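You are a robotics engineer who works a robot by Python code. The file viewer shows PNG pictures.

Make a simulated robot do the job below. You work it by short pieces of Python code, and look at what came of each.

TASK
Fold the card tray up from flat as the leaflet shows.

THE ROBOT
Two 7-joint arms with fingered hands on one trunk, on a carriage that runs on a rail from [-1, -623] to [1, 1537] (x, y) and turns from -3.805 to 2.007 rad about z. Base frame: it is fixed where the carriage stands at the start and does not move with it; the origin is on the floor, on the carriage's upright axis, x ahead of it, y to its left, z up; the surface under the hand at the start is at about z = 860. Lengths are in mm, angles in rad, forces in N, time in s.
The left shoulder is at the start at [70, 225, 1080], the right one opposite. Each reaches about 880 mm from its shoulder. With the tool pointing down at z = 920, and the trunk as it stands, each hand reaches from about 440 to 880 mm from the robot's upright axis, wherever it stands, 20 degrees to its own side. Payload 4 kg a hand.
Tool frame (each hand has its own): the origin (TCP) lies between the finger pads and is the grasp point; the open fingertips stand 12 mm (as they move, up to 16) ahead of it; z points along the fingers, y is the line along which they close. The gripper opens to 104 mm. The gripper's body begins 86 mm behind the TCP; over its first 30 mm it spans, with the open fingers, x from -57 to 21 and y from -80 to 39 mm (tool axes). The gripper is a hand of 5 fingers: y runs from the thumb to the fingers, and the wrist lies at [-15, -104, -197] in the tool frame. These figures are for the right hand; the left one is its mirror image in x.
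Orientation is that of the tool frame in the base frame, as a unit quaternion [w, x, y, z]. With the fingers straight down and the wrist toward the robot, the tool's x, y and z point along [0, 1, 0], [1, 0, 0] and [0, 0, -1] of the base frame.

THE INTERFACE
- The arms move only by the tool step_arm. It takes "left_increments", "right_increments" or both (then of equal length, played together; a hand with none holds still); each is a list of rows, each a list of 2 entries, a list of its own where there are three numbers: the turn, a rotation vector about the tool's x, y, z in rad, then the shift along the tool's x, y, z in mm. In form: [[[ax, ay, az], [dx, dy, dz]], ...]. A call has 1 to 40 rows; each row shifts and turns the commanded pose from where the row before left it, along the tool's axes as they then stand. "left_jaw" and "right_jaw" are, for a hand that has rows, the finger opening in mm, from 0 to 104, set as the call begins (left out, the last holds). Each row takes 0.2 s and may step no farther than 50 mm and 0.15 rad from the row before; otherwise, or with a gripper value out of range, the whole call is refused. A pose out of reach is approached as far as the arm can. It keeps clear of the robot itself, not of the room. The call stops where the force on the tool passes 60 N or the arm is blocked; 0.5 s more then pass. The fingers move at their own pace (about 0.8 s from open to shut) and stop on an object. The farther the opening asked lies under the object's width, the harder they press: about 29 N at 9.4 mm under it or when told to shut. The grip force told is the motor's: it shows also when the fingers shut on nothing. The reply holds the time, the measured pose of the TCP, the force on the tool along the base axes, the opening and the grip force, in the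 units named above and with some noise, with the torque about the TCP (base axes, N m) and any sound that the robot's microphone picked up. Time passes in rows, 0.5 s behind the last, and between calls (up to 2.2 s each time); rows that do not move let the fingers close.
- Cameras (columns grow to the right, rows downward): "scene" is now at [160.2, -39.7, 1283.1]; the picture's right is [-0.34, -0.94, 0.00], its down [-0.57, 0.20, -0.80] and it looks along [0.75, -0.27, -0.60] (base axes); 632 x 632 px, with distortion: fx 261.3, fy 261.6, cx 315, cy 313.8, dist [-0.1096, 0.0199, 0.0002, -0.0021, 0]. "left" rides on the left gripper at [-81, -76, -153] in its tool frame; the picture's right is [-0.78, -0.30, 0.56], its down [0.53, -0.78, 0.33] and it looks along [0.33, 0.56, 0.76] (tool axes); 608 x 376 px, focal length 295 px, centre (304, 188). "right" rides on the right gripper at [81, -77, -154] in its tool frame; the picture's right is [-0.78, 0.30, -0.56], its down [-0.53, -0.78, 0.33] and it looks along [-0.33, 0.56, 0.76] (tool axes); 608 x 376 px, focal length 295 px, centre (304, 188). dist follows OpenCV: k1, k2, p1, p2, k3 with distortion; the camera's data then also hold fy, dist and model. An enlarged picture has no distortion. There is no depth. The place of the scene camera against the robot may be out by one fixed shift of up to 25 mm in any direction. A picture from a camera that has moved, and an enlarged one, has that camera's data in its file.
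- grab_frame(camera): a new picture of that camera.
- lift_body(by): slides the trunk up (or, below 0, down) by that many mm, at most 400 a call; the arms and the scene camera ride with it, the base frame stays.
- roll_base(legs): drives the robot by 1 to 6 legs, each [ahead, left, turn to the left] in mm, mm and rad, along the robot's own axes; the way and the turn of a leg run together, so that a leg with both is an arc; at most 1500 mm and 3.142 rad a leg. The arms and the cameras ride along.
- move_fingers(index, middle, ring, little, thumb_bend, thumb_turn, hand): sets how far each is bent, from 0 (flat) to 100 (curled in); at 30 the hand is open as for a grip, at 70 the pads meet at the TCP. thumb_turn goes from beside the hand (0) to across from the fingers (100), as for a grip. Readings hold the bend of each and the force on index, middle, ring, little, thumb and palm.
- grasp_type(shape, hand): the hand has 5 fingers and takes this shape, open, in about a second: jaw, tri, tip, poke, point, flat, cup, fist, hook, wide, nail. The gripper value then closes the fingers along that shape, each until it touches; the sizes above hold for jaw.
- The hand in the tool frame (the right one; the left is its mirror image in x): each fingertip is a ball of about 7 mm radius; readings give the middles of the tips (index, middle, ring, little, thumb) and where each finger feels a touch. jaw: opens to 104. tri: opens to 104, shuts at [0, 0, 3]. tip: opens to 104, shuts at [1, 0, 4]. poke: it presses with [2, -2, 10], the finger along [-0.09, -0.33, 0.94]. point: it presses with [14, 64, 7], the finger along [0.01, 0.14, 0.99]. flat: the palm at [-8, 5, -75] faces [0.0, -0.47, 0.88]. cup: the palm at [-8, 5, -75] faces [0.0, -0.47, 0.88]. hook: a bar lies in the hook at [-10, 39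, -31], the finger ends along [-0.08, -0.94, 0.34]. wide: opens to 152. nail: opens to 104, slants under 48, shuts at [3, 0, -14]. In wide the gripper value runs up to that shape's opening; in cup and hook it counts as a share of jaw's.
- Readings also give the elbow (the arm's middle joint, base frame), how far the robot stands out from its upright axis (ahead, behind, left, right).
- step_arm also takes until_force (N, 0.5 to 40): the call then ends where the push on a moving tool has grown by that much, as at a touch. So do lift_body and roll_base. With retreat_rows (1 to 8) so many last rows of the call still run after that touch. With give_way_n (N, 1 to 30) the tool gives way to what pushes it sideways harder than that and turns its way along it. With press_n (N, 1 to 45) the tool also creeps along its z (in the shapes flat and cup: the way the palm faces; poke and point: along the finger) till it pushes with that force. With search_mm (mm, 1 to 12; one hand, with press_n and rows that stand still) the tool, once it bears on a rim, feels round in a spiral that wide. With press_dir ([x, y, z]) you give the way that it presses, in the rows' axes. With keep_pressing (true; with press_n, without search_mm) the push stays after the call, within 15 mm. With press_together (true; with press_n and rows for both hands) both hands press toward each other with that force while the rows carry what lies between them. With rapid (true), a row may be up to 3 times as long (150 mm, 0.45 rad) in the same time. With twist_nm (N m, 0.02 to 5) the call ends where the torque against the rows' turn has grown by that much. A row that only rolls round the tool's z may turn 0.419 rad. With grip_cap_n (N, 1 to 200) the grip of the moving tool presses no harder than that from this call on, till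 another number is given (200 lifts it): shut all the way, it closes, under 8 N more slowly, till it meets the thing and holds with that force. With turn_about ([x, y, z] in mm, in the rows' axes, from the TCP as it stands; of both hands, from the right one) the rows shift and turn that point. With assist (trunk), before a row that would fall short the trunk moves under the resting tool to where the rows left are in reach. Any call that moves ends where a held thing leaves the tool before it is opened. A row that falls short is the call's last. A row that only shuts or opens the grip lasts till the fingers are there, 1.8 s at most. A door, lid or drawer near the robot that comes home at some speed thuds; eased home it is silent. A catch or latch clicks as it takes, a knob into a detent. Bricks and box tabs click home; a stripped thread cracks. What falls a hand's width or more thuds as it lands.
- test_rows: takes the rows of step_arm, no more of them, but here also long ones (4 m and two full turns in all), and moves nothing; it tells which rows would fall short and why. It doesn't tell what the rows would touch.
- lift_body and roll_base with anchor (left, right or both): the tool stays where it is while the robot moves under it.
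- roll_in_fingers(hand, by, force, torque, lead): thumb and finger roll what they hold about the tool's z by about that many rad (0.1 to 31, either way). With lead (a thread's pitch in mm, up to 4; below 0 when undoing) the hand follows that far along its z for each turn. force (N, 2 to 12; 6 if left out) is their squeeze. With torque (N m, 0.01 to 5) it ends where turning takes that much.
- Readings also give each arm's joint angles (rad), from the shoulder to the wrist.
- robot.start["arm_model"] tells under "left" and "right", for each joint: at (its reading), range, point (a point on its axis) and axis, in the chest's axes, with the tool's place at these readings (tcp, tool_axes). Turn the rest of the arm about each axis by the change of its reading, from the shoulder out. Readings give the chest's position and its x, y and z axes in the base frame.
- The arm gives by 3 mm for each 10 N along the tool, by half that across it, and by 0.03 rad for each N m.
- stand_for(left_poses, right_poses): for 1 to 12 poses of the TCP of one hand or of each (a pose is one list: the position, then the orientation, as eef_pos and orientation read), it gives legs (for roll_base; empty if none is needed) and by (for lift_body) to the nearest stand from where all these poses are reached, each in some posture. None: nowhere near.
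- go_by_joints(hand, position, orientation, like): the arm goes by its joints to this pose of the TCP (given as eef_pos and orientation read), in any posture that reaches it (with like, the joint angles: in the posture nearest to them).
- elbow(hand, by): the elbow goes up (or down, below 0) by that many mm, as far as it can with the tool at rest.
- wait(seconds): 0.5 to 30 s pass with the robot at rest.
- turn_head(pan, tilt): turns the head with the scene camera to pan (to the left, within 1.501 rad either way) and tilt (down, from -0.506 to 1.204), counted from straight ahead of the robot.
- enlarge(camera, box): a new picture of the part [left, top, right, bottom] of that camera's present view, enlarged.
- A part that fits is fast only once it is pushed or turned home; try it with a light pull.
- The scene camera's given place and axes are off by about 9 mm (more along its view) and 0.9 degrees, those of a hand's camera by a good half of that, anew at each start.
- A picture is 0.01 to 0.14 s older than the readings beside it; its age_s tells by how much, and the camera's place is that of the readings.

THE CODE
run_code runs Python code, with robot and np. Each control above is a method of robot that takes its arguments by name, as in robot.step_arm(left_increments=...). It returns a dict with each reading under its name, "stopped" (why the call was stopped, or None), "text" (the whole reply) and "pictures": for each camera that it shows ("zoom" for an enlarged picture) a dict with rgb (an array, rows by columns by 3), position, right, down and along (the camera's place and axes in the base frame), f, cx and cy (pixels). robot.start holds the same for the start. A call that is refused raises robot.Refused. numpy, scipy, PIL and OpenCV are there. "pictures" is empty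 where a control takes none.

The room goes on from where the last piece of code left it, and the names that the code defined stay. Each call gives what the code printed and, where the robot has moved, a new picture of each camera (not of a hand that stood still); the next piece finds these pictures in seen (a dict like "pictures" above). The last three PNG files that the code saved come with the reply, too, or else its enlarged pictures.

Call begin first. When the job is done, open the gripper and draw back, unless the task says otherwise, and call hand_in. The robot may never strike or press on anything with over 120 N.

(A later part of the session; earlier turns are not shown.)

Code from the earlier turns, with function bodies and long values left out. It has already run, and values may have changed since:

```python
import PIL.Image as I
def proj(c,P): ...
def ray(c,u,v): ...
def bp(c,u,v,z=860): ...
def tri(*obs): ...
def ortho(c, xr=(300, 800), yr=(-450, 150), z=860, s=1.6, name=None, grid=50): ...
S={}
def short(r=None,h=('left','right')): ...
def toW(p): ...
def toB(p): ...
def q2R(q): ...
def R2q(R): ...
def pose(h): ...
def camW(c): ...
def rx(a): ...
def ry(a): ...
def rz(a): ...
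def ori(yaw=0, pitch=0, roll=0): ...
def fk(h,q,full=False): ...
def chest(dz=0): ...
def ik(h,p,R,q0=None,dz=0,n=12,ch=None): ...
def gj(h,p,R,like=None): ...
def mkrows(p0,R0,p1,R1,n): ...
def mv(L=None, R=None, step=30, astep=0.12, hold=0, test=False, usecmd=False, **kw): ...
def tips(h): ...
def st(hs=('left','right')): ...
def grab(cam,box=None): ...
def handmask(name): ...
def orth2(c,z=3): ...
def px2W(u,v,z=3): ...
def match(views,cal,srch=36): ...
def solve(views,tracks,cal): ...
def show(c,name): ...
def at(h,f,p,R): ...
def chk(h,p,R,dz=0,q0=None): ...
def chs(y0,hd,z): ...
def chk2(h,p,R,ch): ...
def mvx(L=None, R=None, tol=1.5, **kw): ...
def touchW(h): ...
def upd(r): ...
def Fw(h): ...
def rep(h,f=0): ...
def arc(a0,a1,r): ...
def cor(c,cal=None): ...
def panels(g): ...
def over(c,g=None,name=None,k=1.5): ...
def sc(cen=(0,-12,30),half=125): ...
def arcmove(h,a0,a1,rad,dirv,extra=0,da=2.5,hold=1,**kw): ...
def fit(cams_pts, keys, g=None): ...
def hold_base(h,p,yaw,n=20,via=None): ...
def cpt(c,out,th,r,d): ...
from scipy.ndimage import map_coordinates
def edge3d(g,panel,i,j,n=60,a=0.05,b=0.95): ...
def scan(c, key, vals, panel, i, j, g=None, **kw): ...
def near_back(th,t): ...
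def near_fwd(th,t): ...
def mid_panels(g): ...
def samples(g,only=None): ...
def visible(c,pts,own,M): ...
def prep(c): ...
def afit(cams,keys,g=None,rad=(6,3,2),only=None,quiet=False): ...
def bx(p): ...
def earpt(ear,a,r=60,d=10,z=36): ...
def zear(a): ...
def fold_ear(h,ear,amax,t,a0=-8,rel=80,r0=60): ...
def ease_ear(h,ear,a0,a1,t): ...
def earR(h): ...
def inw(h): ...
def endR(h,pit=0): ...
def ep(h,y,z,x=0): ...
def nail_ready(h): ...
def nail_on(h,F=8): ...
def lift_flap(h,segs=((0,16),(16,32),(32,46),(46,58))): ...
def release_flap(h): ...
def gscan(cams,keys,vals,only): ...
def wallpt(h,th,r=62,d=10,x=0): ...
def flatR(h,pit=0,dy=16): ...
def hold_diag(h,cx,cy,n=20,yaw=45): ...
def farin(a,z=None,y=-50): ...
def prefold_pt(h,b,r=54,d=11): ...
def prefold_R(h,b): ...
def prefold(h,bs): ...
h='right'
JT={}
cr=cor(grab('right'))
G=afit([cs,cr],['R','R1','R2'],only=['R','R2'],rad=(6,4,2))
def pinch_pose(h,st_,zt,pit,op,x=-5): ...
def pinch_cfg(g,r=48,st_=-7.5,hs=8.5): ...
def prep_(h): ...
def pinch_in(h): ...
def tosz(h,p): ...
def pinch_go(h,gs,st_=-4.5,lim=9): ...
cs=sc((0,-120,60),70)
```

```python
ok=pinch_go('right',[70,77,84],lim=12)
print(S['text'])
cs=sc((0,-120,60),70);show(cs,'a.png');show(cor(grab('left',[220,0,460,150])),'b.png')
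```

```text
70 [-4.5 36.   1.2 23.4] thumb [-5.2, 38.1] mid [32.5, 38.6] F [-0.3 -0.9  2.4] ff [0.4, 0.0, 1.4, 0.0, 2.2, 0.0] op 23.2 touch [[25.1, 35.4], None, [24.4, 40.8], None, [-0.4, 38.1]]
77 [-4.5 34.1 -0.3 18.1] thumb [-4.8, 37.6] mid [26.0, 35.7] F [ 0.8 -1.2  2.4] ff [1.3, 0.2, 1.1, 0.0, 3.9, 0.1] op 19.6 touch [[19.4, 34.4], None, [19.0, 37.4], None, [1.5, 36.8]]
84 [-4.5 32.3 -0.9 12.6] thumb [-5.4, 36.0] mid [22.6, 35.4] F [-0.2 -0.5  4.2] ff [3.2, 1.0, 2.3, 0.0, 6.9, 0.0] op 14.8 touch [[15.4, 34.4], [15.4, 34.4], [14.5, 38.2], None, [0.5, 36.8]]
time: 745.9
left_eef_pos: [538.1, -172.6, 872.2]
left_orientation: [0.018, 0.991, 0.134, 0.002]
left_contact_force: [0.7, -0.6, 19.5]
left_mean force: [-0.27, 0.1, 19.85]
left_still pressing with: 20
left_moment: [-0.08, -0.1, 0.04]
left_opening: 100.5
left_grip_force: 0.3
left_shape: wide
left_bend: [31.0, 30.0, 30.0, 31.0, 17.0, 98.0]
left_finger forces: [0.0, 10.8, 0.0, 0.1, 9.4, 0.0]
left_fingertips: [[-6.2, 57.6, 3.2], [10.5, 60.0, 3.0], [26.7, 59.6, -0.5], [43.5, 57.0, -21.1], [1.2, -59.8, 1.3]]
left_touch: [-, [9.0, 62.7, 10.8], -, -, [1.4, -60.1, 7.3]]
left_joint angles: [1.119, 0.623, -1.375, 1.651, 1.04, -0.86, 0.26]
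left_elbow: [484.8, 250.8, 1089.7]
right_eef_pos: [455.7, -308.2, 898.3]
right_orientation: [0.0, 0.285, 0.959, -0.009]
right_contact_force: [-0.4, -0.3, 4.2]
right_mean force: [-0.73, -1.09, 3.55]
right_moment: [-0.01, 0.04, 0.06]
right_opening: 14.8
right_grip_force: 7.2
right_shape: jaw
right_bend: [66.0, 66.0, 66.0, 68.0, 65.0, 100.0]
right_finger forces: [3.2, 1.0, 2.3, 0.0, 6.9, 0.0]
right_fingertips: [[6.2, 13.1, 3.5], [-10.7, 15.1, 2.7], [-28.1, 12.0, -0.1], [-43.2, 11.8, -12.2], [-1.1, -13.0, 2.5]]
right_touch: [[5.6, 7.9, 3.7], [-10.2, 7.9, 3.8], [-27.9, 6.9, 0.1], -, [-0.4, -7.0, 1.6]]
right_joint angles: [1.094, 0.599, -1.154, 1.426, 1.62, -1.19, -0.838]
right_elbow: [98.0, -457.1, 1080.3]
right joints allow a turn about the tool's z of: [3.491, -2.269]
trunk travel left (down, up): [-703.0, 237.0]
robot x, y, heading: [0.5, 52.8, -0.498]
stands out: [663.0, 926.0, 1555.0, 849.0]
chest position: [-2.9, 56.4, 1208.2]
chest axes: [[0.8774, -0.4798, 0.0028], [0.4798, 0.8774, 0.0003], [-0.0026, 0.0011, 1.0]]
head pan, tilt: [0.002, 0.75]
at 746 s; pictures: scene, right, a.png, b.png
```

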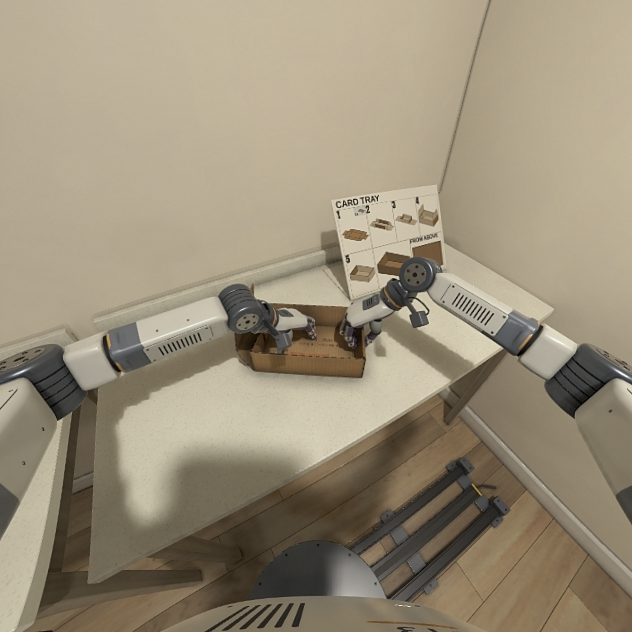

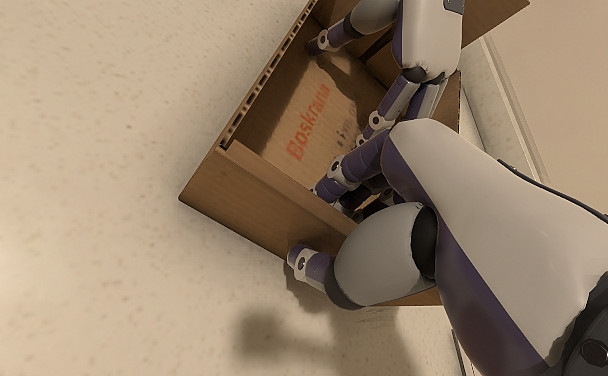

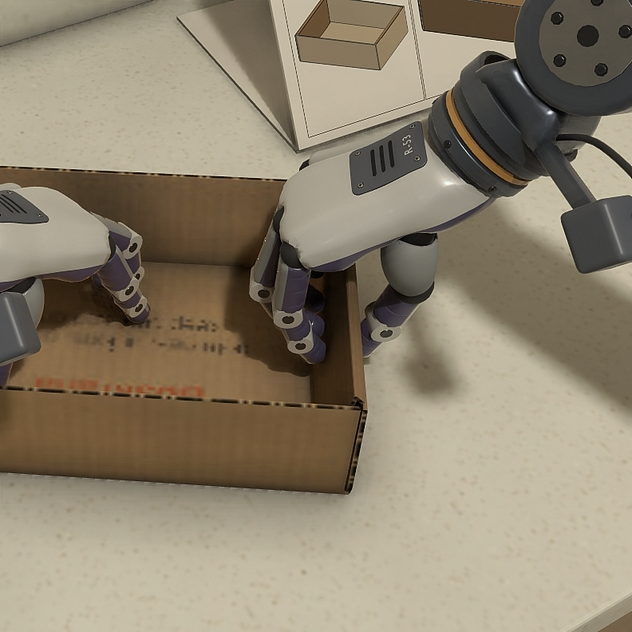

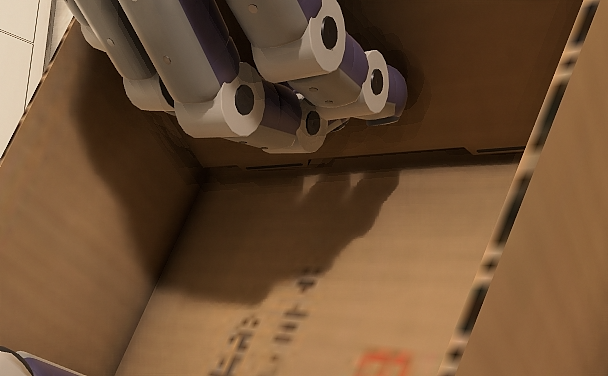

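```python
def extra(r): 
    return [l for l in r['text'].split('\n') if not l.startswith(('left','right','time','trunk','robot x','stands','chest','head'))]
def squeeze(h,ops,zt=34):
    K=h[0].upper()
    for op,geo in ops:
        r=mv(**{K:pinch_pose(h,-4.5,zt,-0.5,geo)},step=2,hold=4,usecmd=True,**{h+'_jaw':op});print(op,'grip',S[h+'_grip_force'],end=' ');prep_(h);print('   ',extra(r))
        if any('click' in l for l in extra(r)) or r['stopped']:break
squeeze('right',[(9,11),(5.5,9),(2,8)])
cs=sc((0,-120,60),70);show(cs,'a.png');show(cor(grab('left',[220,0,460,150])),'b.png')
```

```text
9 grip 11.4 thumb [-4.4, 35.8] mid [19.6, 34.2] F [ 0.8 -0.5  0.5] ff [4.8, 1.8, 2.1, 0.1, 10.0, 0.0] op 11.5 touch [[14.2, 33.9], [13.8, 33.9], [13.4, 36.8], None, [-0.1, 35.9]]
    []
5.5 grip 13.7 thumb [-3.8, 35.5] mid [18.7, 34.9] F [-0.4  1.3  0.1] ff [5.0, 2.6, 2.1, 1.2, 10.6, 0.0] op 10.1 touch [[13.0, 33.2], [12.7, 33.4], [12.5, 37.8], [11.5, 49.4], [0.7, 35.6]]
    []
2 grip 28.5 thumb [-4.3, 35.4] mid [14.0, 34.7] F [ 0.2 -1.8  0.7] ff [13.3, 6.0, 3.2, 2.2, 25.1, 0.1] op 7.8 touch [[9.1, 34.1], [9.8, 33.7], [9.1, 37.6], [9.6, 49.3], [1.3, 35.5]]
    []
at 751 s; pictures: scene, right, a.png, b.png
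```

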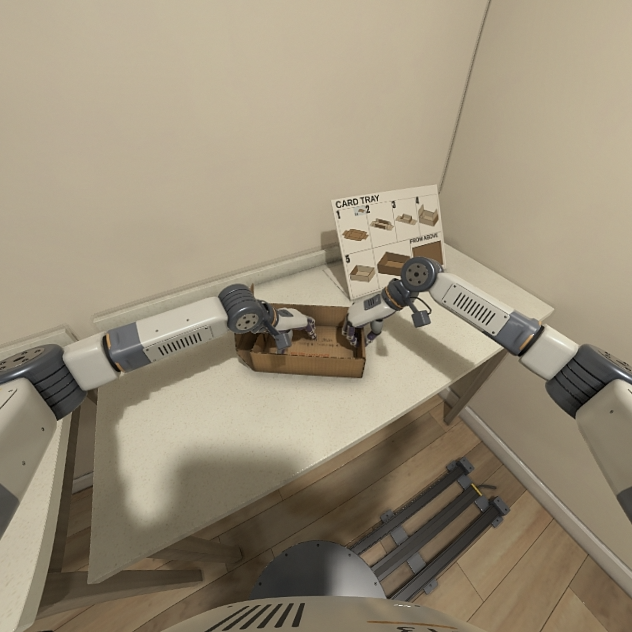

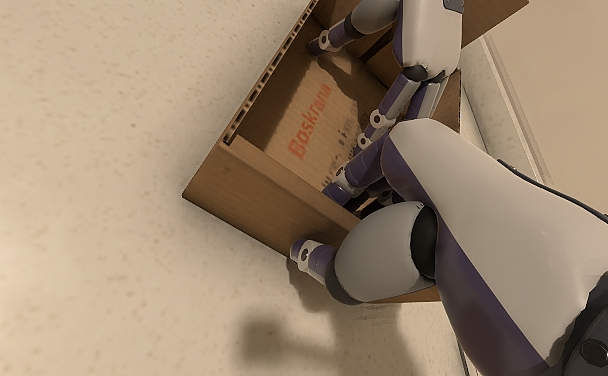

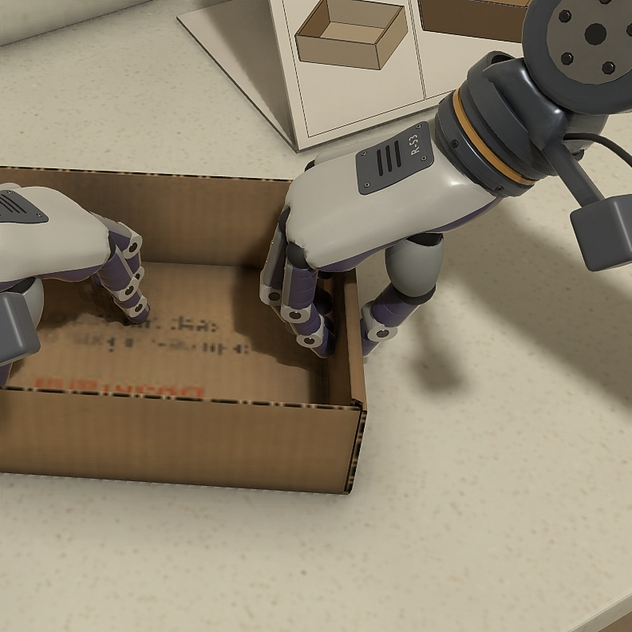

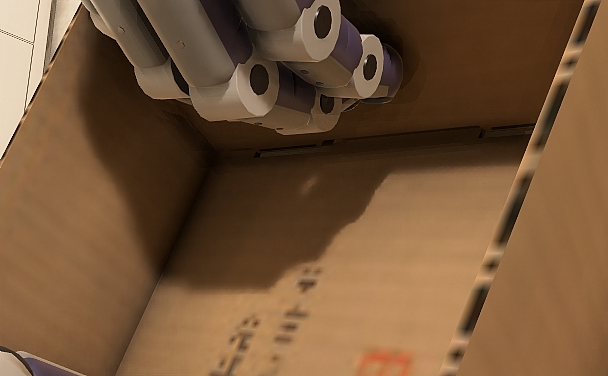

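```python
print([k for k in S if not k.startswith(('left','right'))]);print({k:S[k] for k in S if 'sound' in k or 'hear' in k});print(S['text'][-700:])
c=cor(grab('left',[300,25,440,110]));im=np.clip((c['rgb']/255.)**0.6*330-30,0,255).astype(np.uint8);I.fromarray(im).resize((1216,int(1216*im.shape[0]/im.shape[1]))).save('b.png')
```

```text
['stopped', 'text', 'time', 'trunk travel left (down, up)', 'robot x, y, heading', 'stands out', 'chest position', 'chest axes', 'head pan, tilt', 'stopped in row 11 (left hand)', 'stopped in row 13 (right hand)', 'stopped in row 10 (right hand)', 'stopped in row 3 (left hand)']
{}
2, 2.2, 25.1, 0.1]
right_fingertips: [[1.8, 8.6, 1.2], [-11.0, 9.5, 2.7], [-26.9, 10.5, 0.2], [-43.4, 9.5, -12.2], [0.0, -8.7, 2.2]]
right_touch: [[1.1, 4.7, 3.4], [-10.3, 5.3, 3.7], [-26.8, 4.5, -0.2], [-43.3, 4.8, -12.0], [0.4, -3.2, 2.0]]
right_joint angles: [1.091, 0.602, -1.148, 1.422, 1.63, -1.199, -0.848]
right_elbow: [97.4, -456.9, 1080.2]
right joints allow a turn about the tool's z of: [3.491, -2.269]
trunk travel left (down, up): [-703.0, 237.0]
robot x, y, heading: [0.5, 52.8, -0.498]
stands out: [663.0, 926.0, 1554.0, 849.0]
chest position: [-2.5, 56.0, 1208.2]
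chest axes: [[0.8773, -0.4799, 0.0024], [0.4799, 0.8773, 0.0005], [-0.0023, 0.0007, 1.0]]
head pan, tilt: [0.002, 0.75]
at 751 s; pictures: b.png
```

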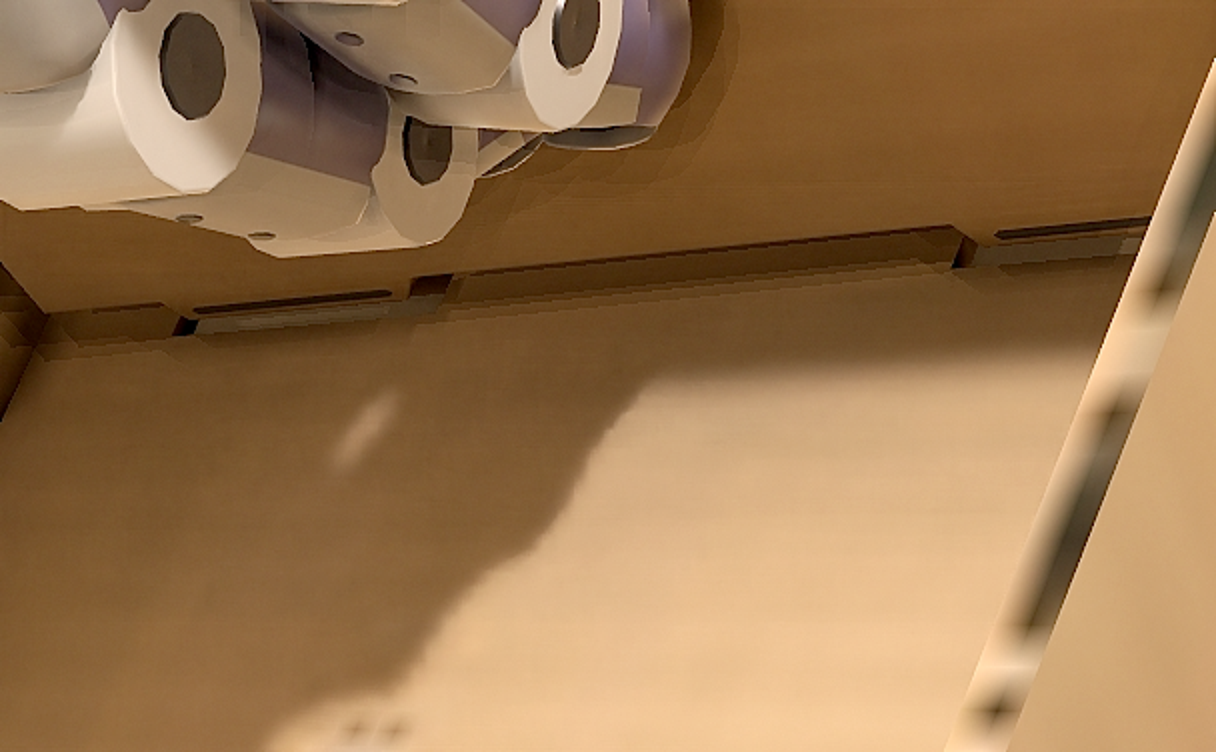

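```python
def bright(c,name,w=1216):
    im=np.clip((c['rgb']/255.)**0.6*330-30,0,255).astype(np.uint8);I.fromarray(im).resize((w,int(w*im.shape[0]/im.shape[1]))).save(name)
r=upd(robot.wait(seconds=6));print(extra(r));prep_(h)
for op in(12,20):
    r=mv(R=pinch_pose(h,-4.5-(op-8)/2*0.6,34,-0.5,op),step=2,hold=4,usecmd=True,right_jaw=op);prep_(h);print(extra(r))
bright(cor(grab('left',[300,25,440,110])),'b.png')
cs=sc((0,-135,50),45);show(cs,'a.png')
```

```text
[]
thumb [-4.2, 35.5] mid [14.0, 34.8] F [ 0.2 -3.6  0.4] ff [12.2, 4.6, 2.3, 2.6, 24.5, 0.0] op 7.2 touch [[9.7, 34.3], [9.0, 33.6], [9.4, 37.7], [8.3, 50.5], [0.4, 35.4]]
thumb [-5.4, 35.8] mid [18.2, 35.7] F [ 0.2 -0.8 -0.7] ff [0.5, 0.3, 0.6, 0.1, 2.9, 0.1] op 11.6 touch [[11.8, 34.6], None, [11.2, 38.0], None, [1.9, 36.9]]
[]
thumb [-6.9, 35.5] mid [25.1, 35.1] F [-0.2  1.8  1.4] ff [0.6, 0.5, 0.3, 0.0, 0.1, 0.0] op 18.1 touch [[18.3, 34.3], [18.1, 35.0], None, None, None]
[]
at 761 s; pictures: scene, right, b.png, a.png
```

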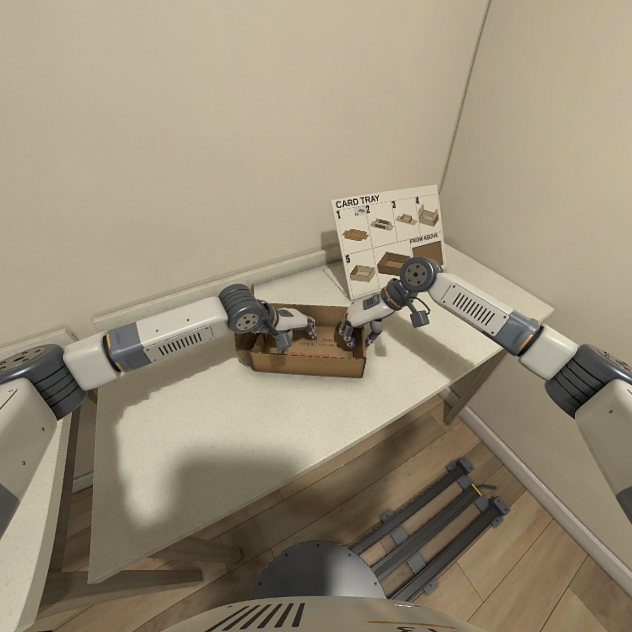

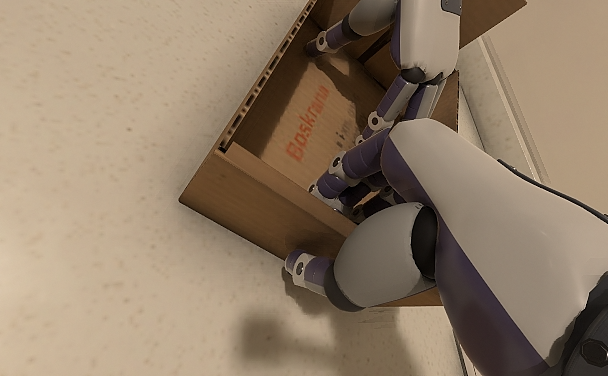

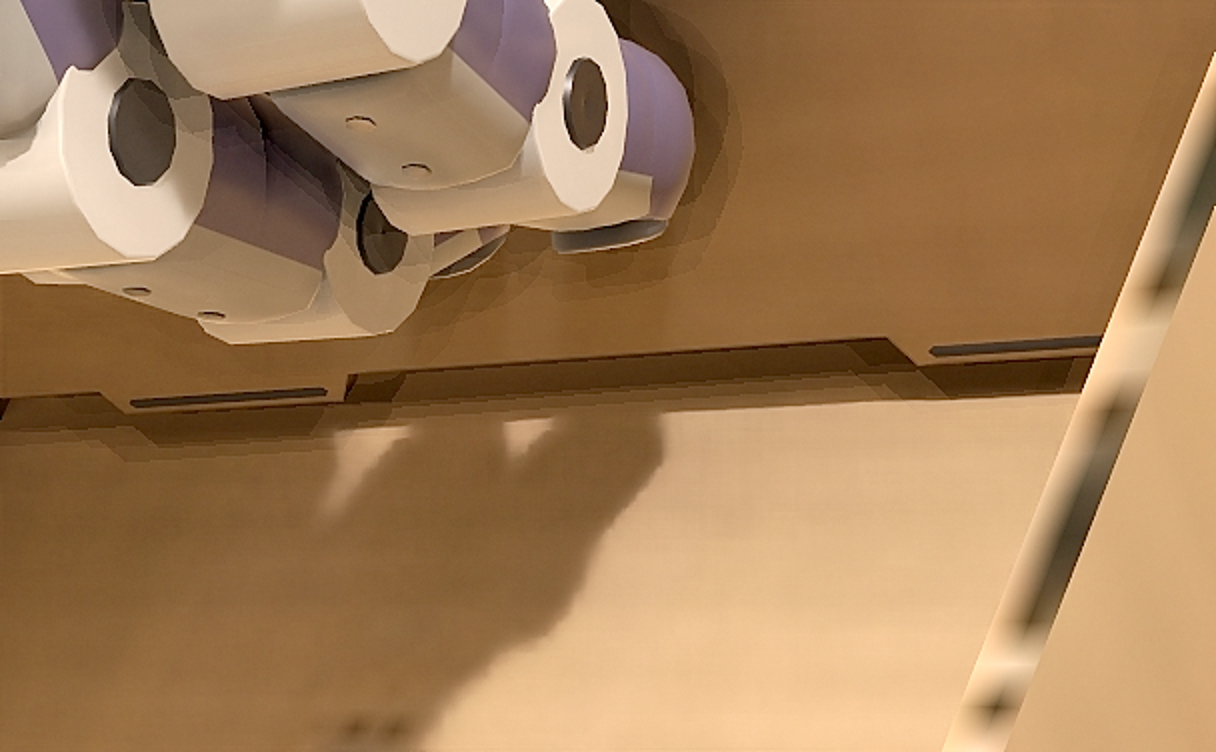

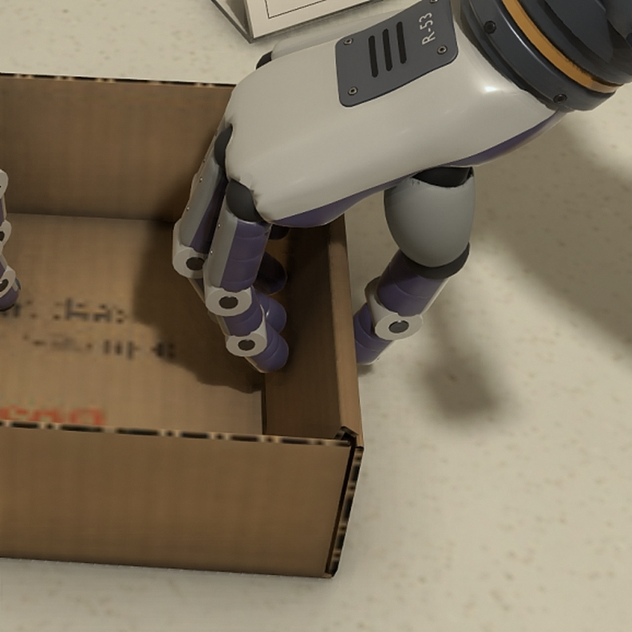

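```python
r=mv(R=pinch_pose(h,-6,34,-0.5,18,x=12),step=4,hold=2,usecmd=True);prep_(h)
r=mv(R=pinch_pose(h,-5,34,-0.5,13,x=12),step=3,hold=3,usecmd=True,right_jaw=13);prep_(h)
def leave(hh,dz=130):
    K=hh[0].upper();p,_=pose(hh)
    for k in range(3):
        r=mv(**{K:(p+[0,0,dz],None)},step=14,hold=1)
        if not r['stopped']:break
leave('left')
r=upd(robot.grasp_type(shape='point',hand='left'));r=upd(robot.wait(seconds=2));print(S['left_fingertips']);prep_(h)
def topR(hh): return ori((-50 if hh=='left' else 50)+G['rot'],-25)
cs=sc((0,-135,50),45);G2=afit([sc()],['cu','cv','rot'],only=['far','near','L','L2']);show(cs,'a.png')
w=[at('left',0,ep('right',70,150,-56),topR('left')),at('left',0,ep('right',125.5,110,-56),topR('left'))]
t=mv(L=w,test=True)
```

```text
thumb [-5.6, 34.5] mid [26.4, 34.1] F [-0.2  1.3  1.1] ff [0.6, 0.4, 0.0, 0.1, 0.1, 0.0] op 17.5 touch [[19.0, 33.7], [19.8, 32.2], None, None, None]
thumb [-6.3, 35.0] mid [20.0, 35.6] F [ 0.1 -1.1  0.6] ff [0.0, 0.0, 1.2, 0.0, 1.9, 0.0] op 13.8 touch [None, None, [13.2, 36.9], None, [0.5, 35.4]]
[[-13.3, 61.5, -0.1], [10.8, -7.2, -58.0], [24.7, -9.9, -62.5], [36.5, -9.9, -66.6], [-18.5, 31.1, -26.3]]
thumb [-5.1, 34.1] mid [20.4, 32.3] F [0.1 0.6 0.8] ff [0.0, 0.3, 1.1, 0.1, 0.7, 0.1] op 12.0 touch [None, None, [13.5, 36.0], None, [1.5, 34.3]]
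{'cu': 8.4, 'cv': -10.8, 'rot': 0.3} n 96 med 0.31
every row is in reach
left fingertips at the last pose, as now bent (base frame): [[412.0, -284.0, 969.0], [430.0, -244.0, 1051.0], [445.0, -241.0, 1057.0], [457.0, -242.0, 1060.0], [405.0, -268.0, 1007.0]]
at 770 s; pictures: scene, right, left, a.png
```

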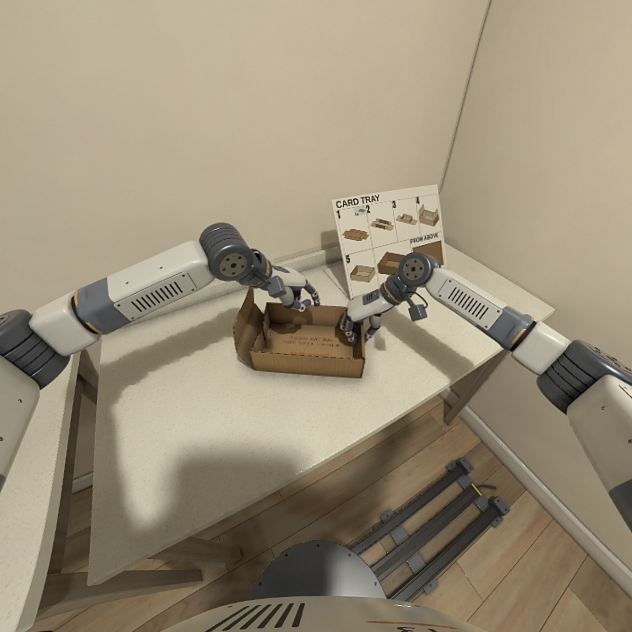

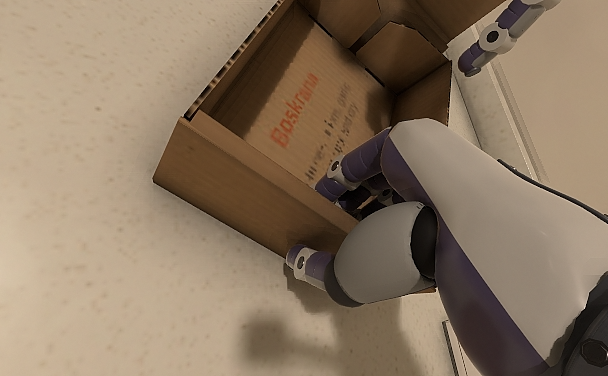

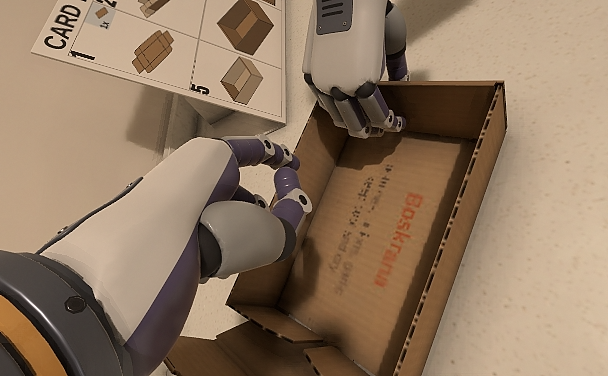

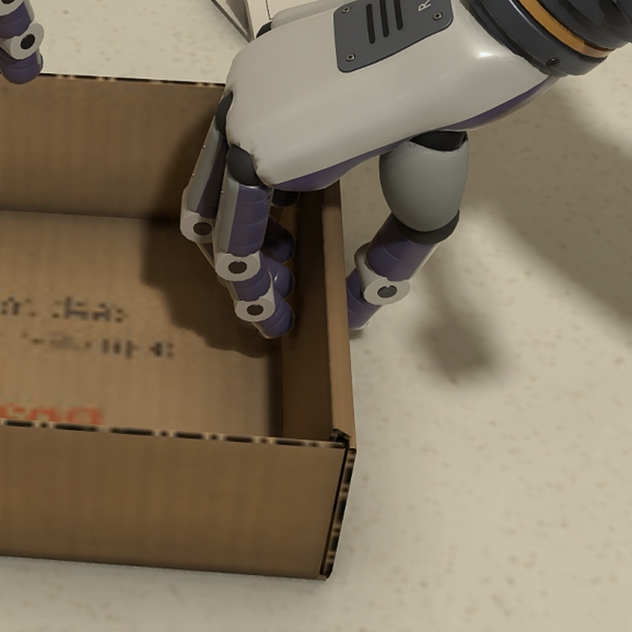

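```python
w=[at('left',0,ep('right',70,150,-56),topR('left')),at('left',0,ep('right',124.5,112,-56),topR('left'))]
r=mvx(L=w);print(tosz('right',tips('left')[0]));st('left')
r=mv(L=at('left',0,ep('right',124.5,84,-56),topR('left')),step=2,until_force=2.5,usecmd=True);rep('left');print(tosz('right',tips('left')[0]),[t and tosz('right',t) for t in touchW('left') or []]);prep_('right')
cs=sc((-40,-135,70),35);show(cs,'a.png');show(cor(grab('right',[130,40,330,200])),'b.png')
```

```text
[6.1, 112.7]
left p [-76.0, -88.5, 138.5] y [0.59, -0.69, -0.42] z [-0.28, 0.32, -0.91] F [0.2, 0.7, -0.1] ff [0.0, 0.0, 0.0, 0.0, 0.0, 0.0] open 95.9 q [1.48, 0.2, -1.4, 1.53, 1.4, -1.52, 0.36]
left tip [ -48.2 -140.5   83.5] F [-0.2 -0.3  0.4] ff [1.5, 0.1, 0.0, 0.0, 0.0, 0.0] touch [[-46.5, -137.4, 78.3], None, None, None, None]
[5.0, 83.5] [[8.1, 78.3], None, None, None, None]
thumb [-6.4, 32.4] mid [20.3, 32.0] F [ 0.6 -0.1  0.3] ff [0.1, 0.4, 0.8, 0.1, 1.1, 0.0] op 11.2 touch [None, [14.3, 31.7], [13.2, 33.8], None, [0.7, 34.1]]
at 776 s; pictures: scene, left, a.png, b.png
```

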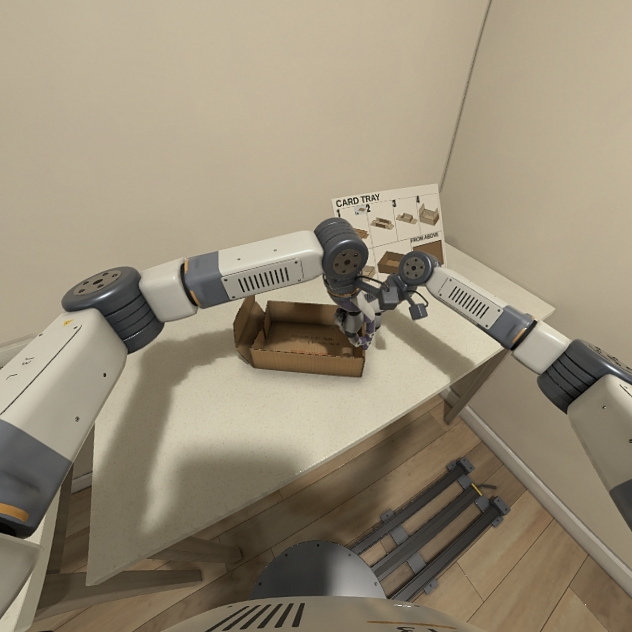

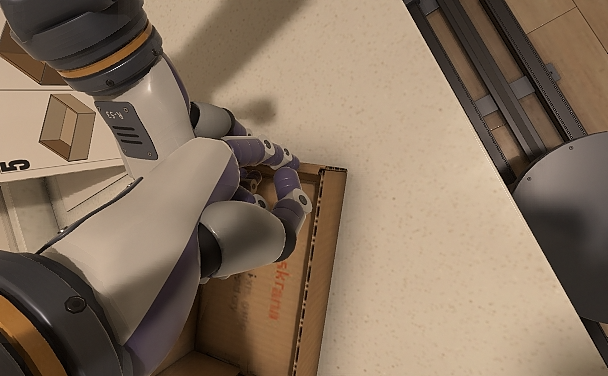

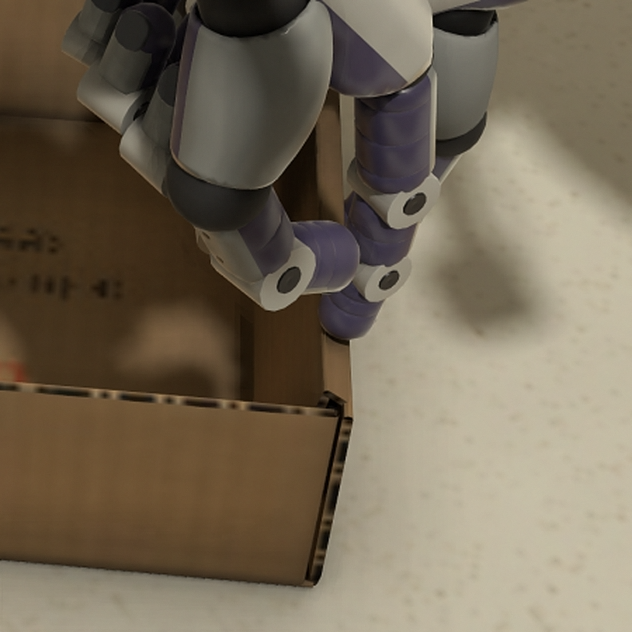

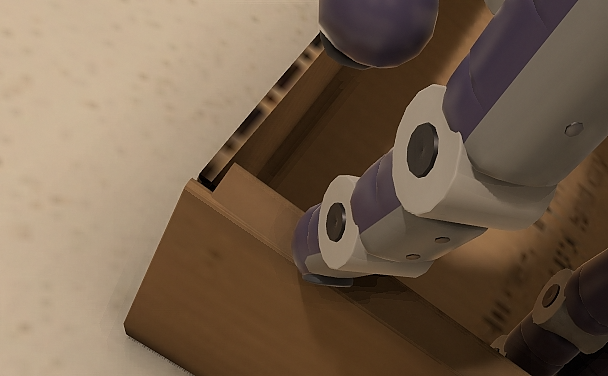

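```python
def press_top(hh,h,n,shift=0):
    K=hh[0].upper();p,Q=pose(hh);d=Q.T@np.array([0,0,-1.])
    r=mv(**{K:(p+inw(h)*shift,None)},step=1,hold=7,press_n=n,press_dir=[float(x) for x in d],keep_pressing=True)
    print(n,'tip',tosz(h,tips(hh)[0]),'touch',[t and tosz(h,t) for t in touchW(hh) or []],Fw(hh),S[hh+'_finger forces'],extra(r));prep_(h)
press_top('left','right',3,1.2)
press_top('left','right',8)
press_top('left','right',14)
cs=sc((-40,-135,70),35);show(cs,'a.png')
```

```text
3 tip [6.8, 81.7] touch [[10.4, 77.7], None, None, None, None] [ 0.7 -1.4  2.5] [2.6, 0.0, 0.0, 0.0, 0.1, 0.0] []
thumb [-5.5, 33.4] mid [20.4, 32.2] F [-0.6  0.2 -0.3] ff [0.5, 0.5, 0.5, 0.1, 0.6, 0.1] op 11.1 touch [[15.6, 30.8], [14.9, 31.0], [13.7, 35.8], None, [1.3, 33.6]]
8 tip [1.9, 77.6] touch [[7.4, 75.0], None, None, None, None] [-1.3 -2.5  3.7] [3.6, 0.1, 0.0, 0.1, 0.0, 0.1] []
thumb [-5.6, 33.5] mid [20.3, 32.3] F [0.2 0.7 0.1] ff [0.4, 0.4, 0.6, 0.0, 0.5, 0.0] op 11.1 touch [[15.7, 31.4], [14.6, 31.2], [13.4, 34.9], None, [1.1, 33.4]]
14 tip [2.8, 43.3] touch [None, None, None, None, [23.5, 78.6]] [-0.4 -3.7  4.8] [0.1, 0.0, 0.0, 0.0, 6.1, 0.0] []
thumb [-5.6, 33.6] mid [20.3, 32.4] F [ 0.4  0.6 -0.4] ff [1.0, 0.1, 0.0, 0.1, 0.2, 0.1] op 11.2 touch [[16.9, 31.1], None, None, None, None]
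at 783 s; pictures: scene, left, a.png
```

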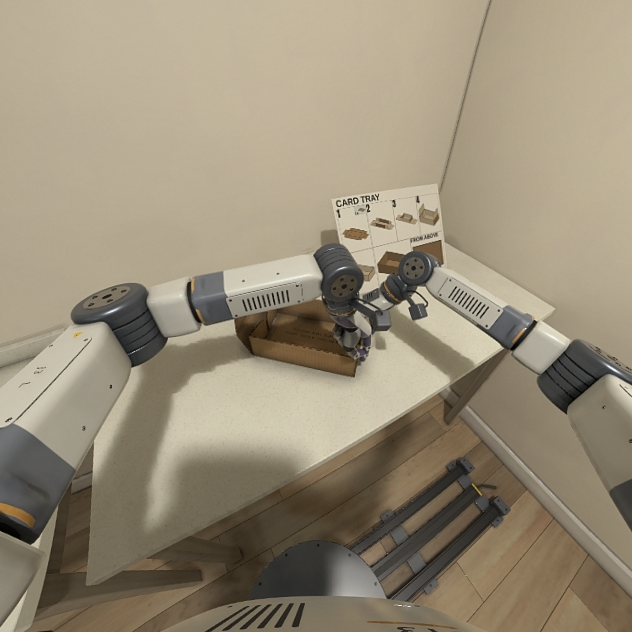

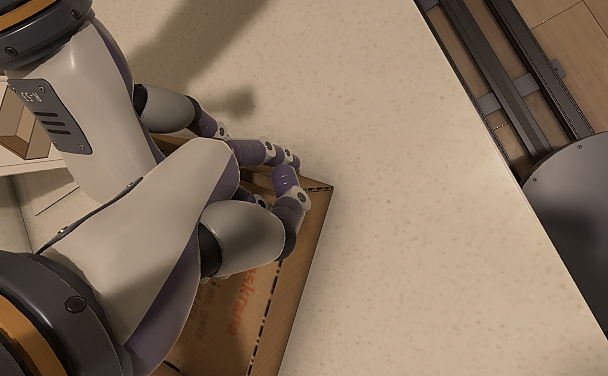

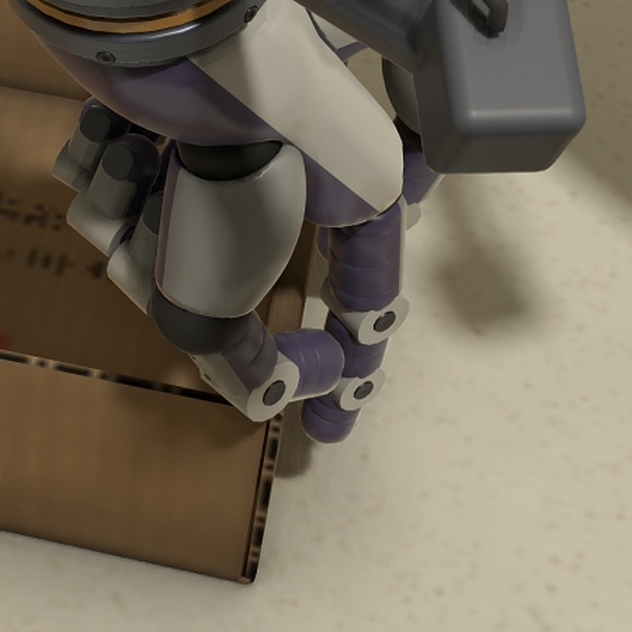

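```python
p,_=pose('left')
for k in range(3):
    r=mv(L=(p+[0,-3,75],None),step=8,hold=1)
    if not r['stopped']:break
rep('left');prep_('right')
r=mvx(L=([-40,40,230],ori(-45,-10)))
G.update(R=90,R1=60,R2=112)
cs=sc();cl=cor(grab('left'))
best=[]
E=prep(cs)
for rot in np.arange(-16,1,1.):
    for du in np.arange(-10,11,2.5):
      for dv in np.arange(-8,13,2.5):
        g=dict(G);c0=bx([10,-125,0])+[du,dv,0];g['rot']=rot;c=c0-rz(rot)@[10,-125,0];g['cu'],g['cv']=c[:2]
        pts=samples(g,['far','near','L','L2'])[0];best.append((map_coordinates(E,proj(cs,pts).T[::-1],order=1).sum(),g))
G=max(best,key=lambda a:a[0])[1]
G=afit([cs,cl],['cu','cv','rot','L','near','far'],only=['far','near','L','L2','FL','NL'])
over(cs,name='a.png');over(cl,name='b.png',k=2)
```

```text
left tip [ -49.6 -142.5  115.6] F [0.1 0.3 0.5] ff [0.0, 0.0, 0.0, 0.0, 0.1, 0.1] touch None
thumb [-5.6, 33.4] mid [20.3, 32.1] F [-0.5  0.  -0.3] ff [1.1, 0.1, 0.0, 0.0, 1.1, 0.0] op 11.2 touch [[17.9, 31.3], None, None, None, [0.4, 33.3]]
{'cu': 30.4, 'cv': -13.7, 'rot': -12.8, 'L': 71.1, 'near': 93.5, 'far': 87.8} n 239 med 0.43
at 787 s; pictures: scene, left, a.png, b.png
```

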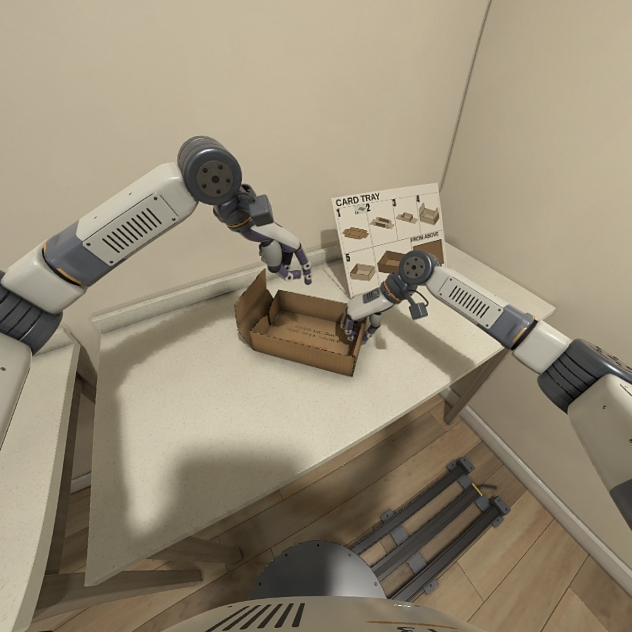

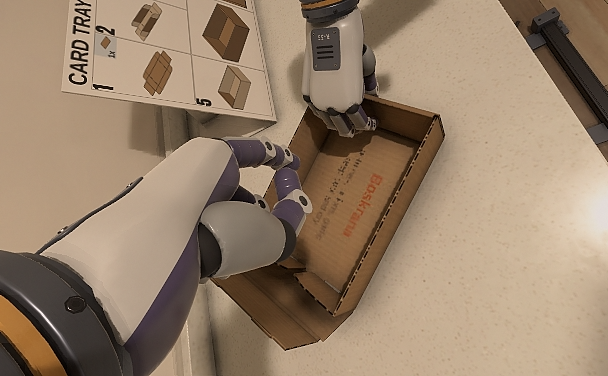

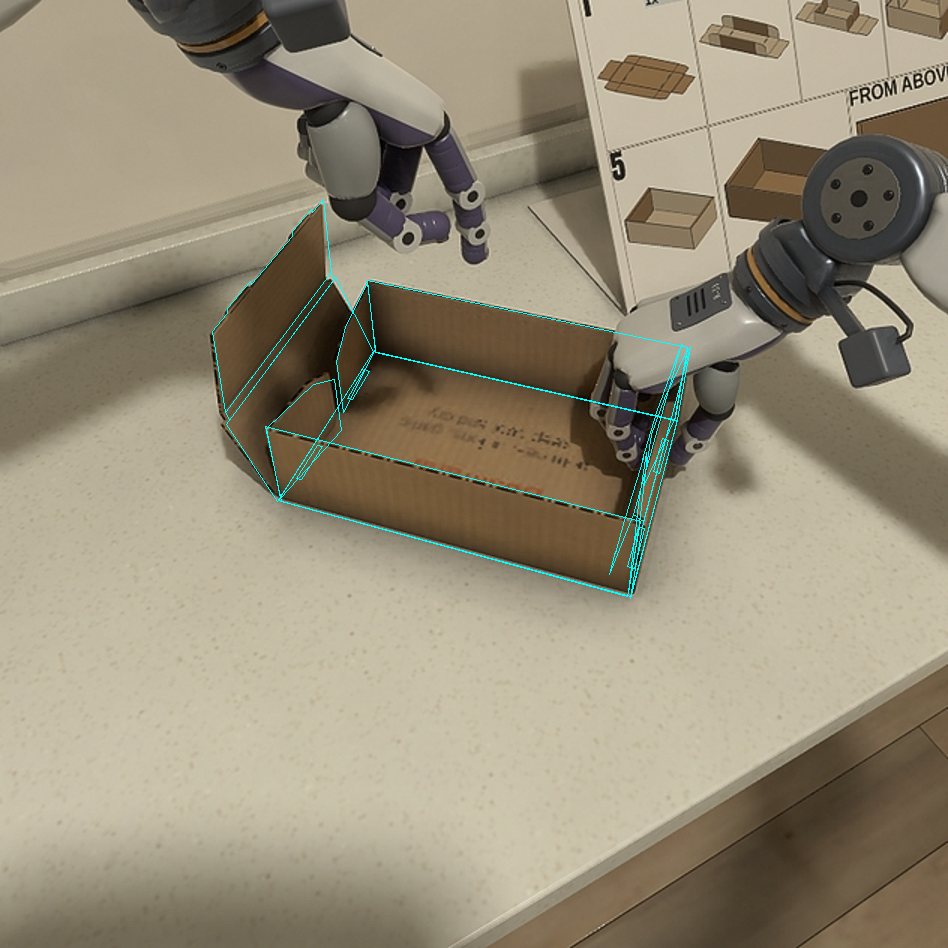

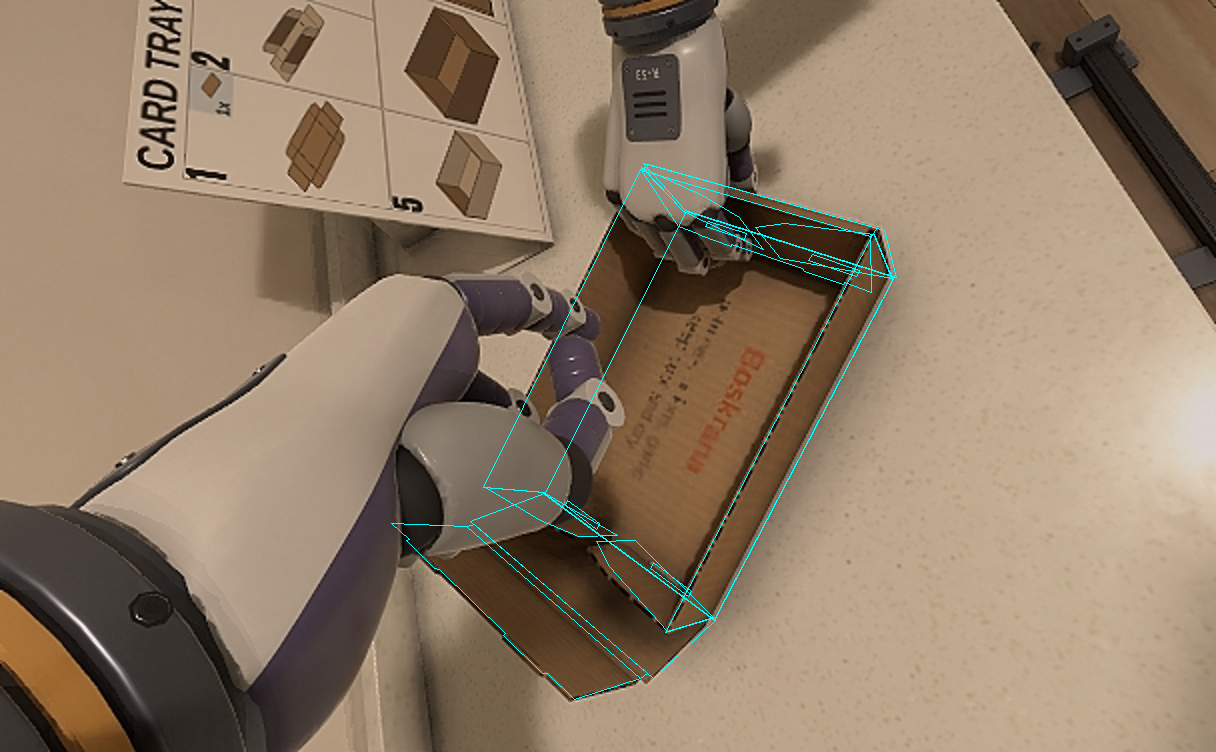

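```python
for op in(7,3):
    r=mv(R=(None,None),hold=5,usecmd=True,right_jaw=op);print(extra(r),S['right_finger forces'],S['right_opening'])
def refit(only=('far','near','L','L2','FL','NL'),keys=('cu','cv','rot'),rots=np.arange(-14,8,1.),piv=(10,-125,0),rng=8):
    global G
    cs=sc();E=prep(cs);best=[]
    for rot in rots:
        for du in np.arange(-rng,rng+1,2.):
            for dv in np.arange(-rng,rng+1,2.):
                g=dict(G);c0=bx(piv)+[du,dv,0];g['rot']=float(rot);c=c0-rz(rot)@np.array(piv,float);g['cu'],g['cv']=map(float,c[:2])
                pts=samples(g,list(only))[0];best.append((map_coordinates(E,proj(cs,pts).T[::-1],order=1).sum(),g))
    G=max(best,key=lambda a:a[0])[1];return cs
G.update(near=90,far=90.5)
cs=refit();cl=cor(grab('left'))
G=afit([cs,cl],['cu','cv','rot','L'],only=['far','near','L','L2','FL','NL'])
over(cs,name='a.png');prep_('right')
```

```text
[] [4.3, 1.7, 0.0, 0.1, 5.8, 0.0] 9.7
[] [7.0, 3.2, 0.4, 0.0, 10.6, 0.0] 7.7
{'cu': 32.9, 'cv': -9.1, 'rot': -11.5, 'L': 70.0} n 232 med 0.43
thumb [-7.0, 35.2] mid [12.4, 34.0] F [ 0.2  0.6 -0.2] ff [7.0, 3.2, 0.4, 0.0, 10.6, 0.0] op 7.7 touch [[7.2, 33.9], [7.6, 34.2], [8.1, 36.9], None, [-1.6, 35.9]]
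at 792 s; pictures: scene, right, a.png
```

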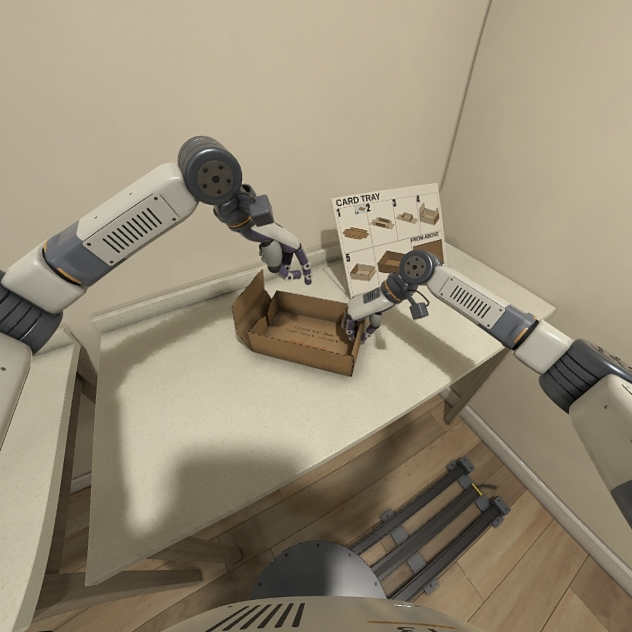

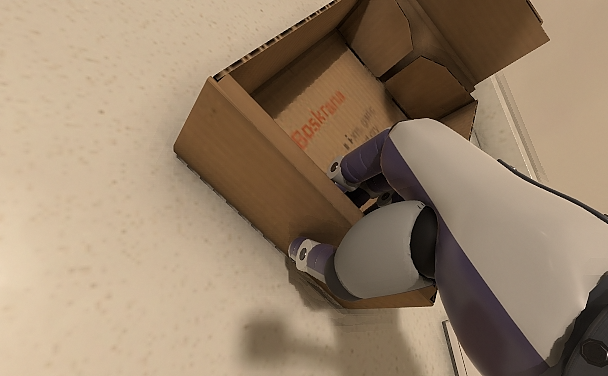

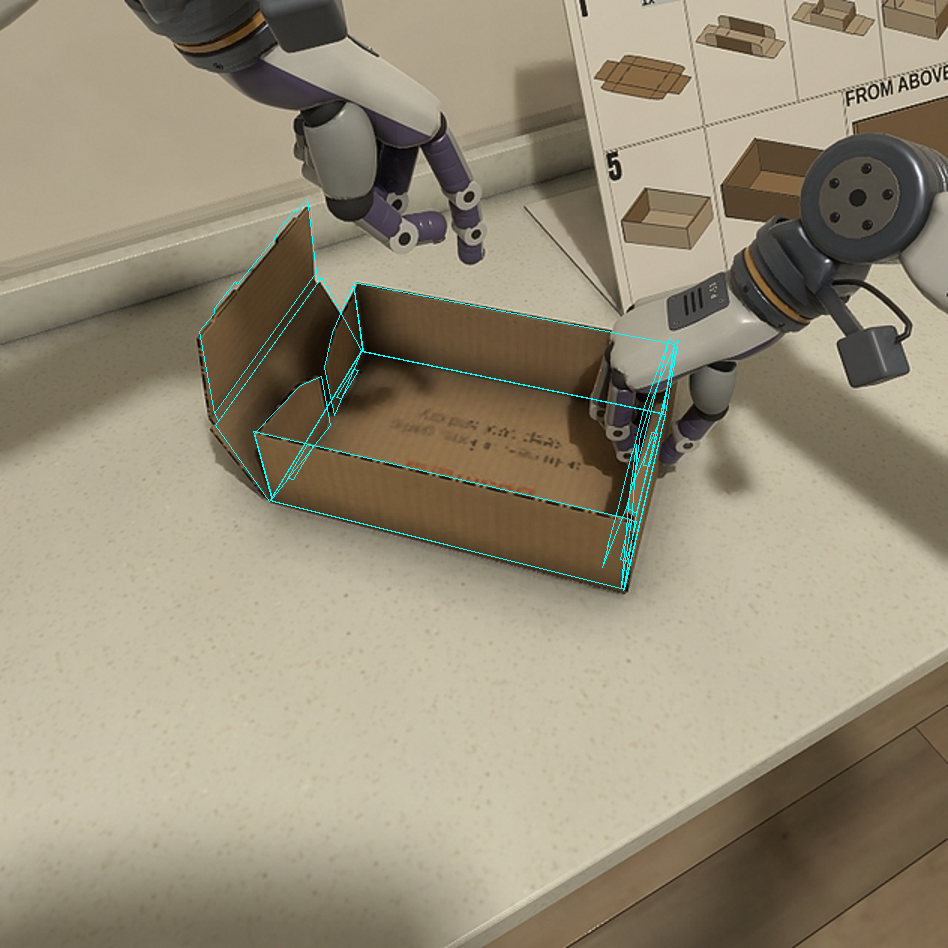

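```python
r=mv(R=(None,None),hold=4,usecmd=True,right_jaw=9)
R=ori(-50,-20)
p0=bx([-62,55,52])
r=mvx(L=[at('left',0,p0+[0,0,130],R),at('left',0,p0,R)],step=20);rep('left')
for k in range(3):
    r=mv(L=at('left',0,p0+np.array([-16.,2,0])*(k+1),R),step=3,hold=2,usecmd=True);rep('left')
r=mv(L=[at('left',0,p0+[-36,6,0],R),at('left',0,p0+[-36,6,130],R)],step=15,usecmd=True)
cs=refit(rots=np.arange(-6,8,1.));cl=cor(grab('left'))
G=afit([cs,cl],['cu','cv','rot','L'],only=['far','near','L','L2','FL','NL'])
over(cs,name='a.png');prep_('right')
```

```text
left tip [-20.2  55.4  53.7] F [-0.  -0.1 -0.7] ff [0.0, 0.0, 0.0, 0.0, 0.1, 0.0] touch None
left tip [-33.4  58.6  54.5] F [ 0.5  0.1 -1.2] ff [0.1, 0.1, 0.0, 0.1, 0.0, 0.0] touch None
left tip [-48.2  61.2  53.2] F [ 0.8  0.1 -0.4] ff [0.3, 0.0, 0.0, 0.0, 0.1, 0.0] touch [[-54.9, 62.6, 53.5], None, None, None, None]
left tip [-65.8  63.1  52.6] F [ 0.8 -0.6 -1.2] ff [0.5, 0.0, 0.1, 0.0, 0.0, 0.0] touch [[-72.2, 63.8, 51.4], None, None, None, None]
{'cu': 9.9, 'cv': -11.2, 'rot': -2.1, 'L': 68.9} n 228 med 0.56
thumb [-8.1, 33.7] mid [15.8, 33.2] F [-0.2  0.8  0.4] ff [0.3, 0.0, 1.0, 0.0, 1.4, 0.0] op 7.2 touch [[9.6, 32.7], None, [9.9, 36.0], None, [-1.8, 33.3]]
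at 806 s; pictures: scene, left, a.png
```

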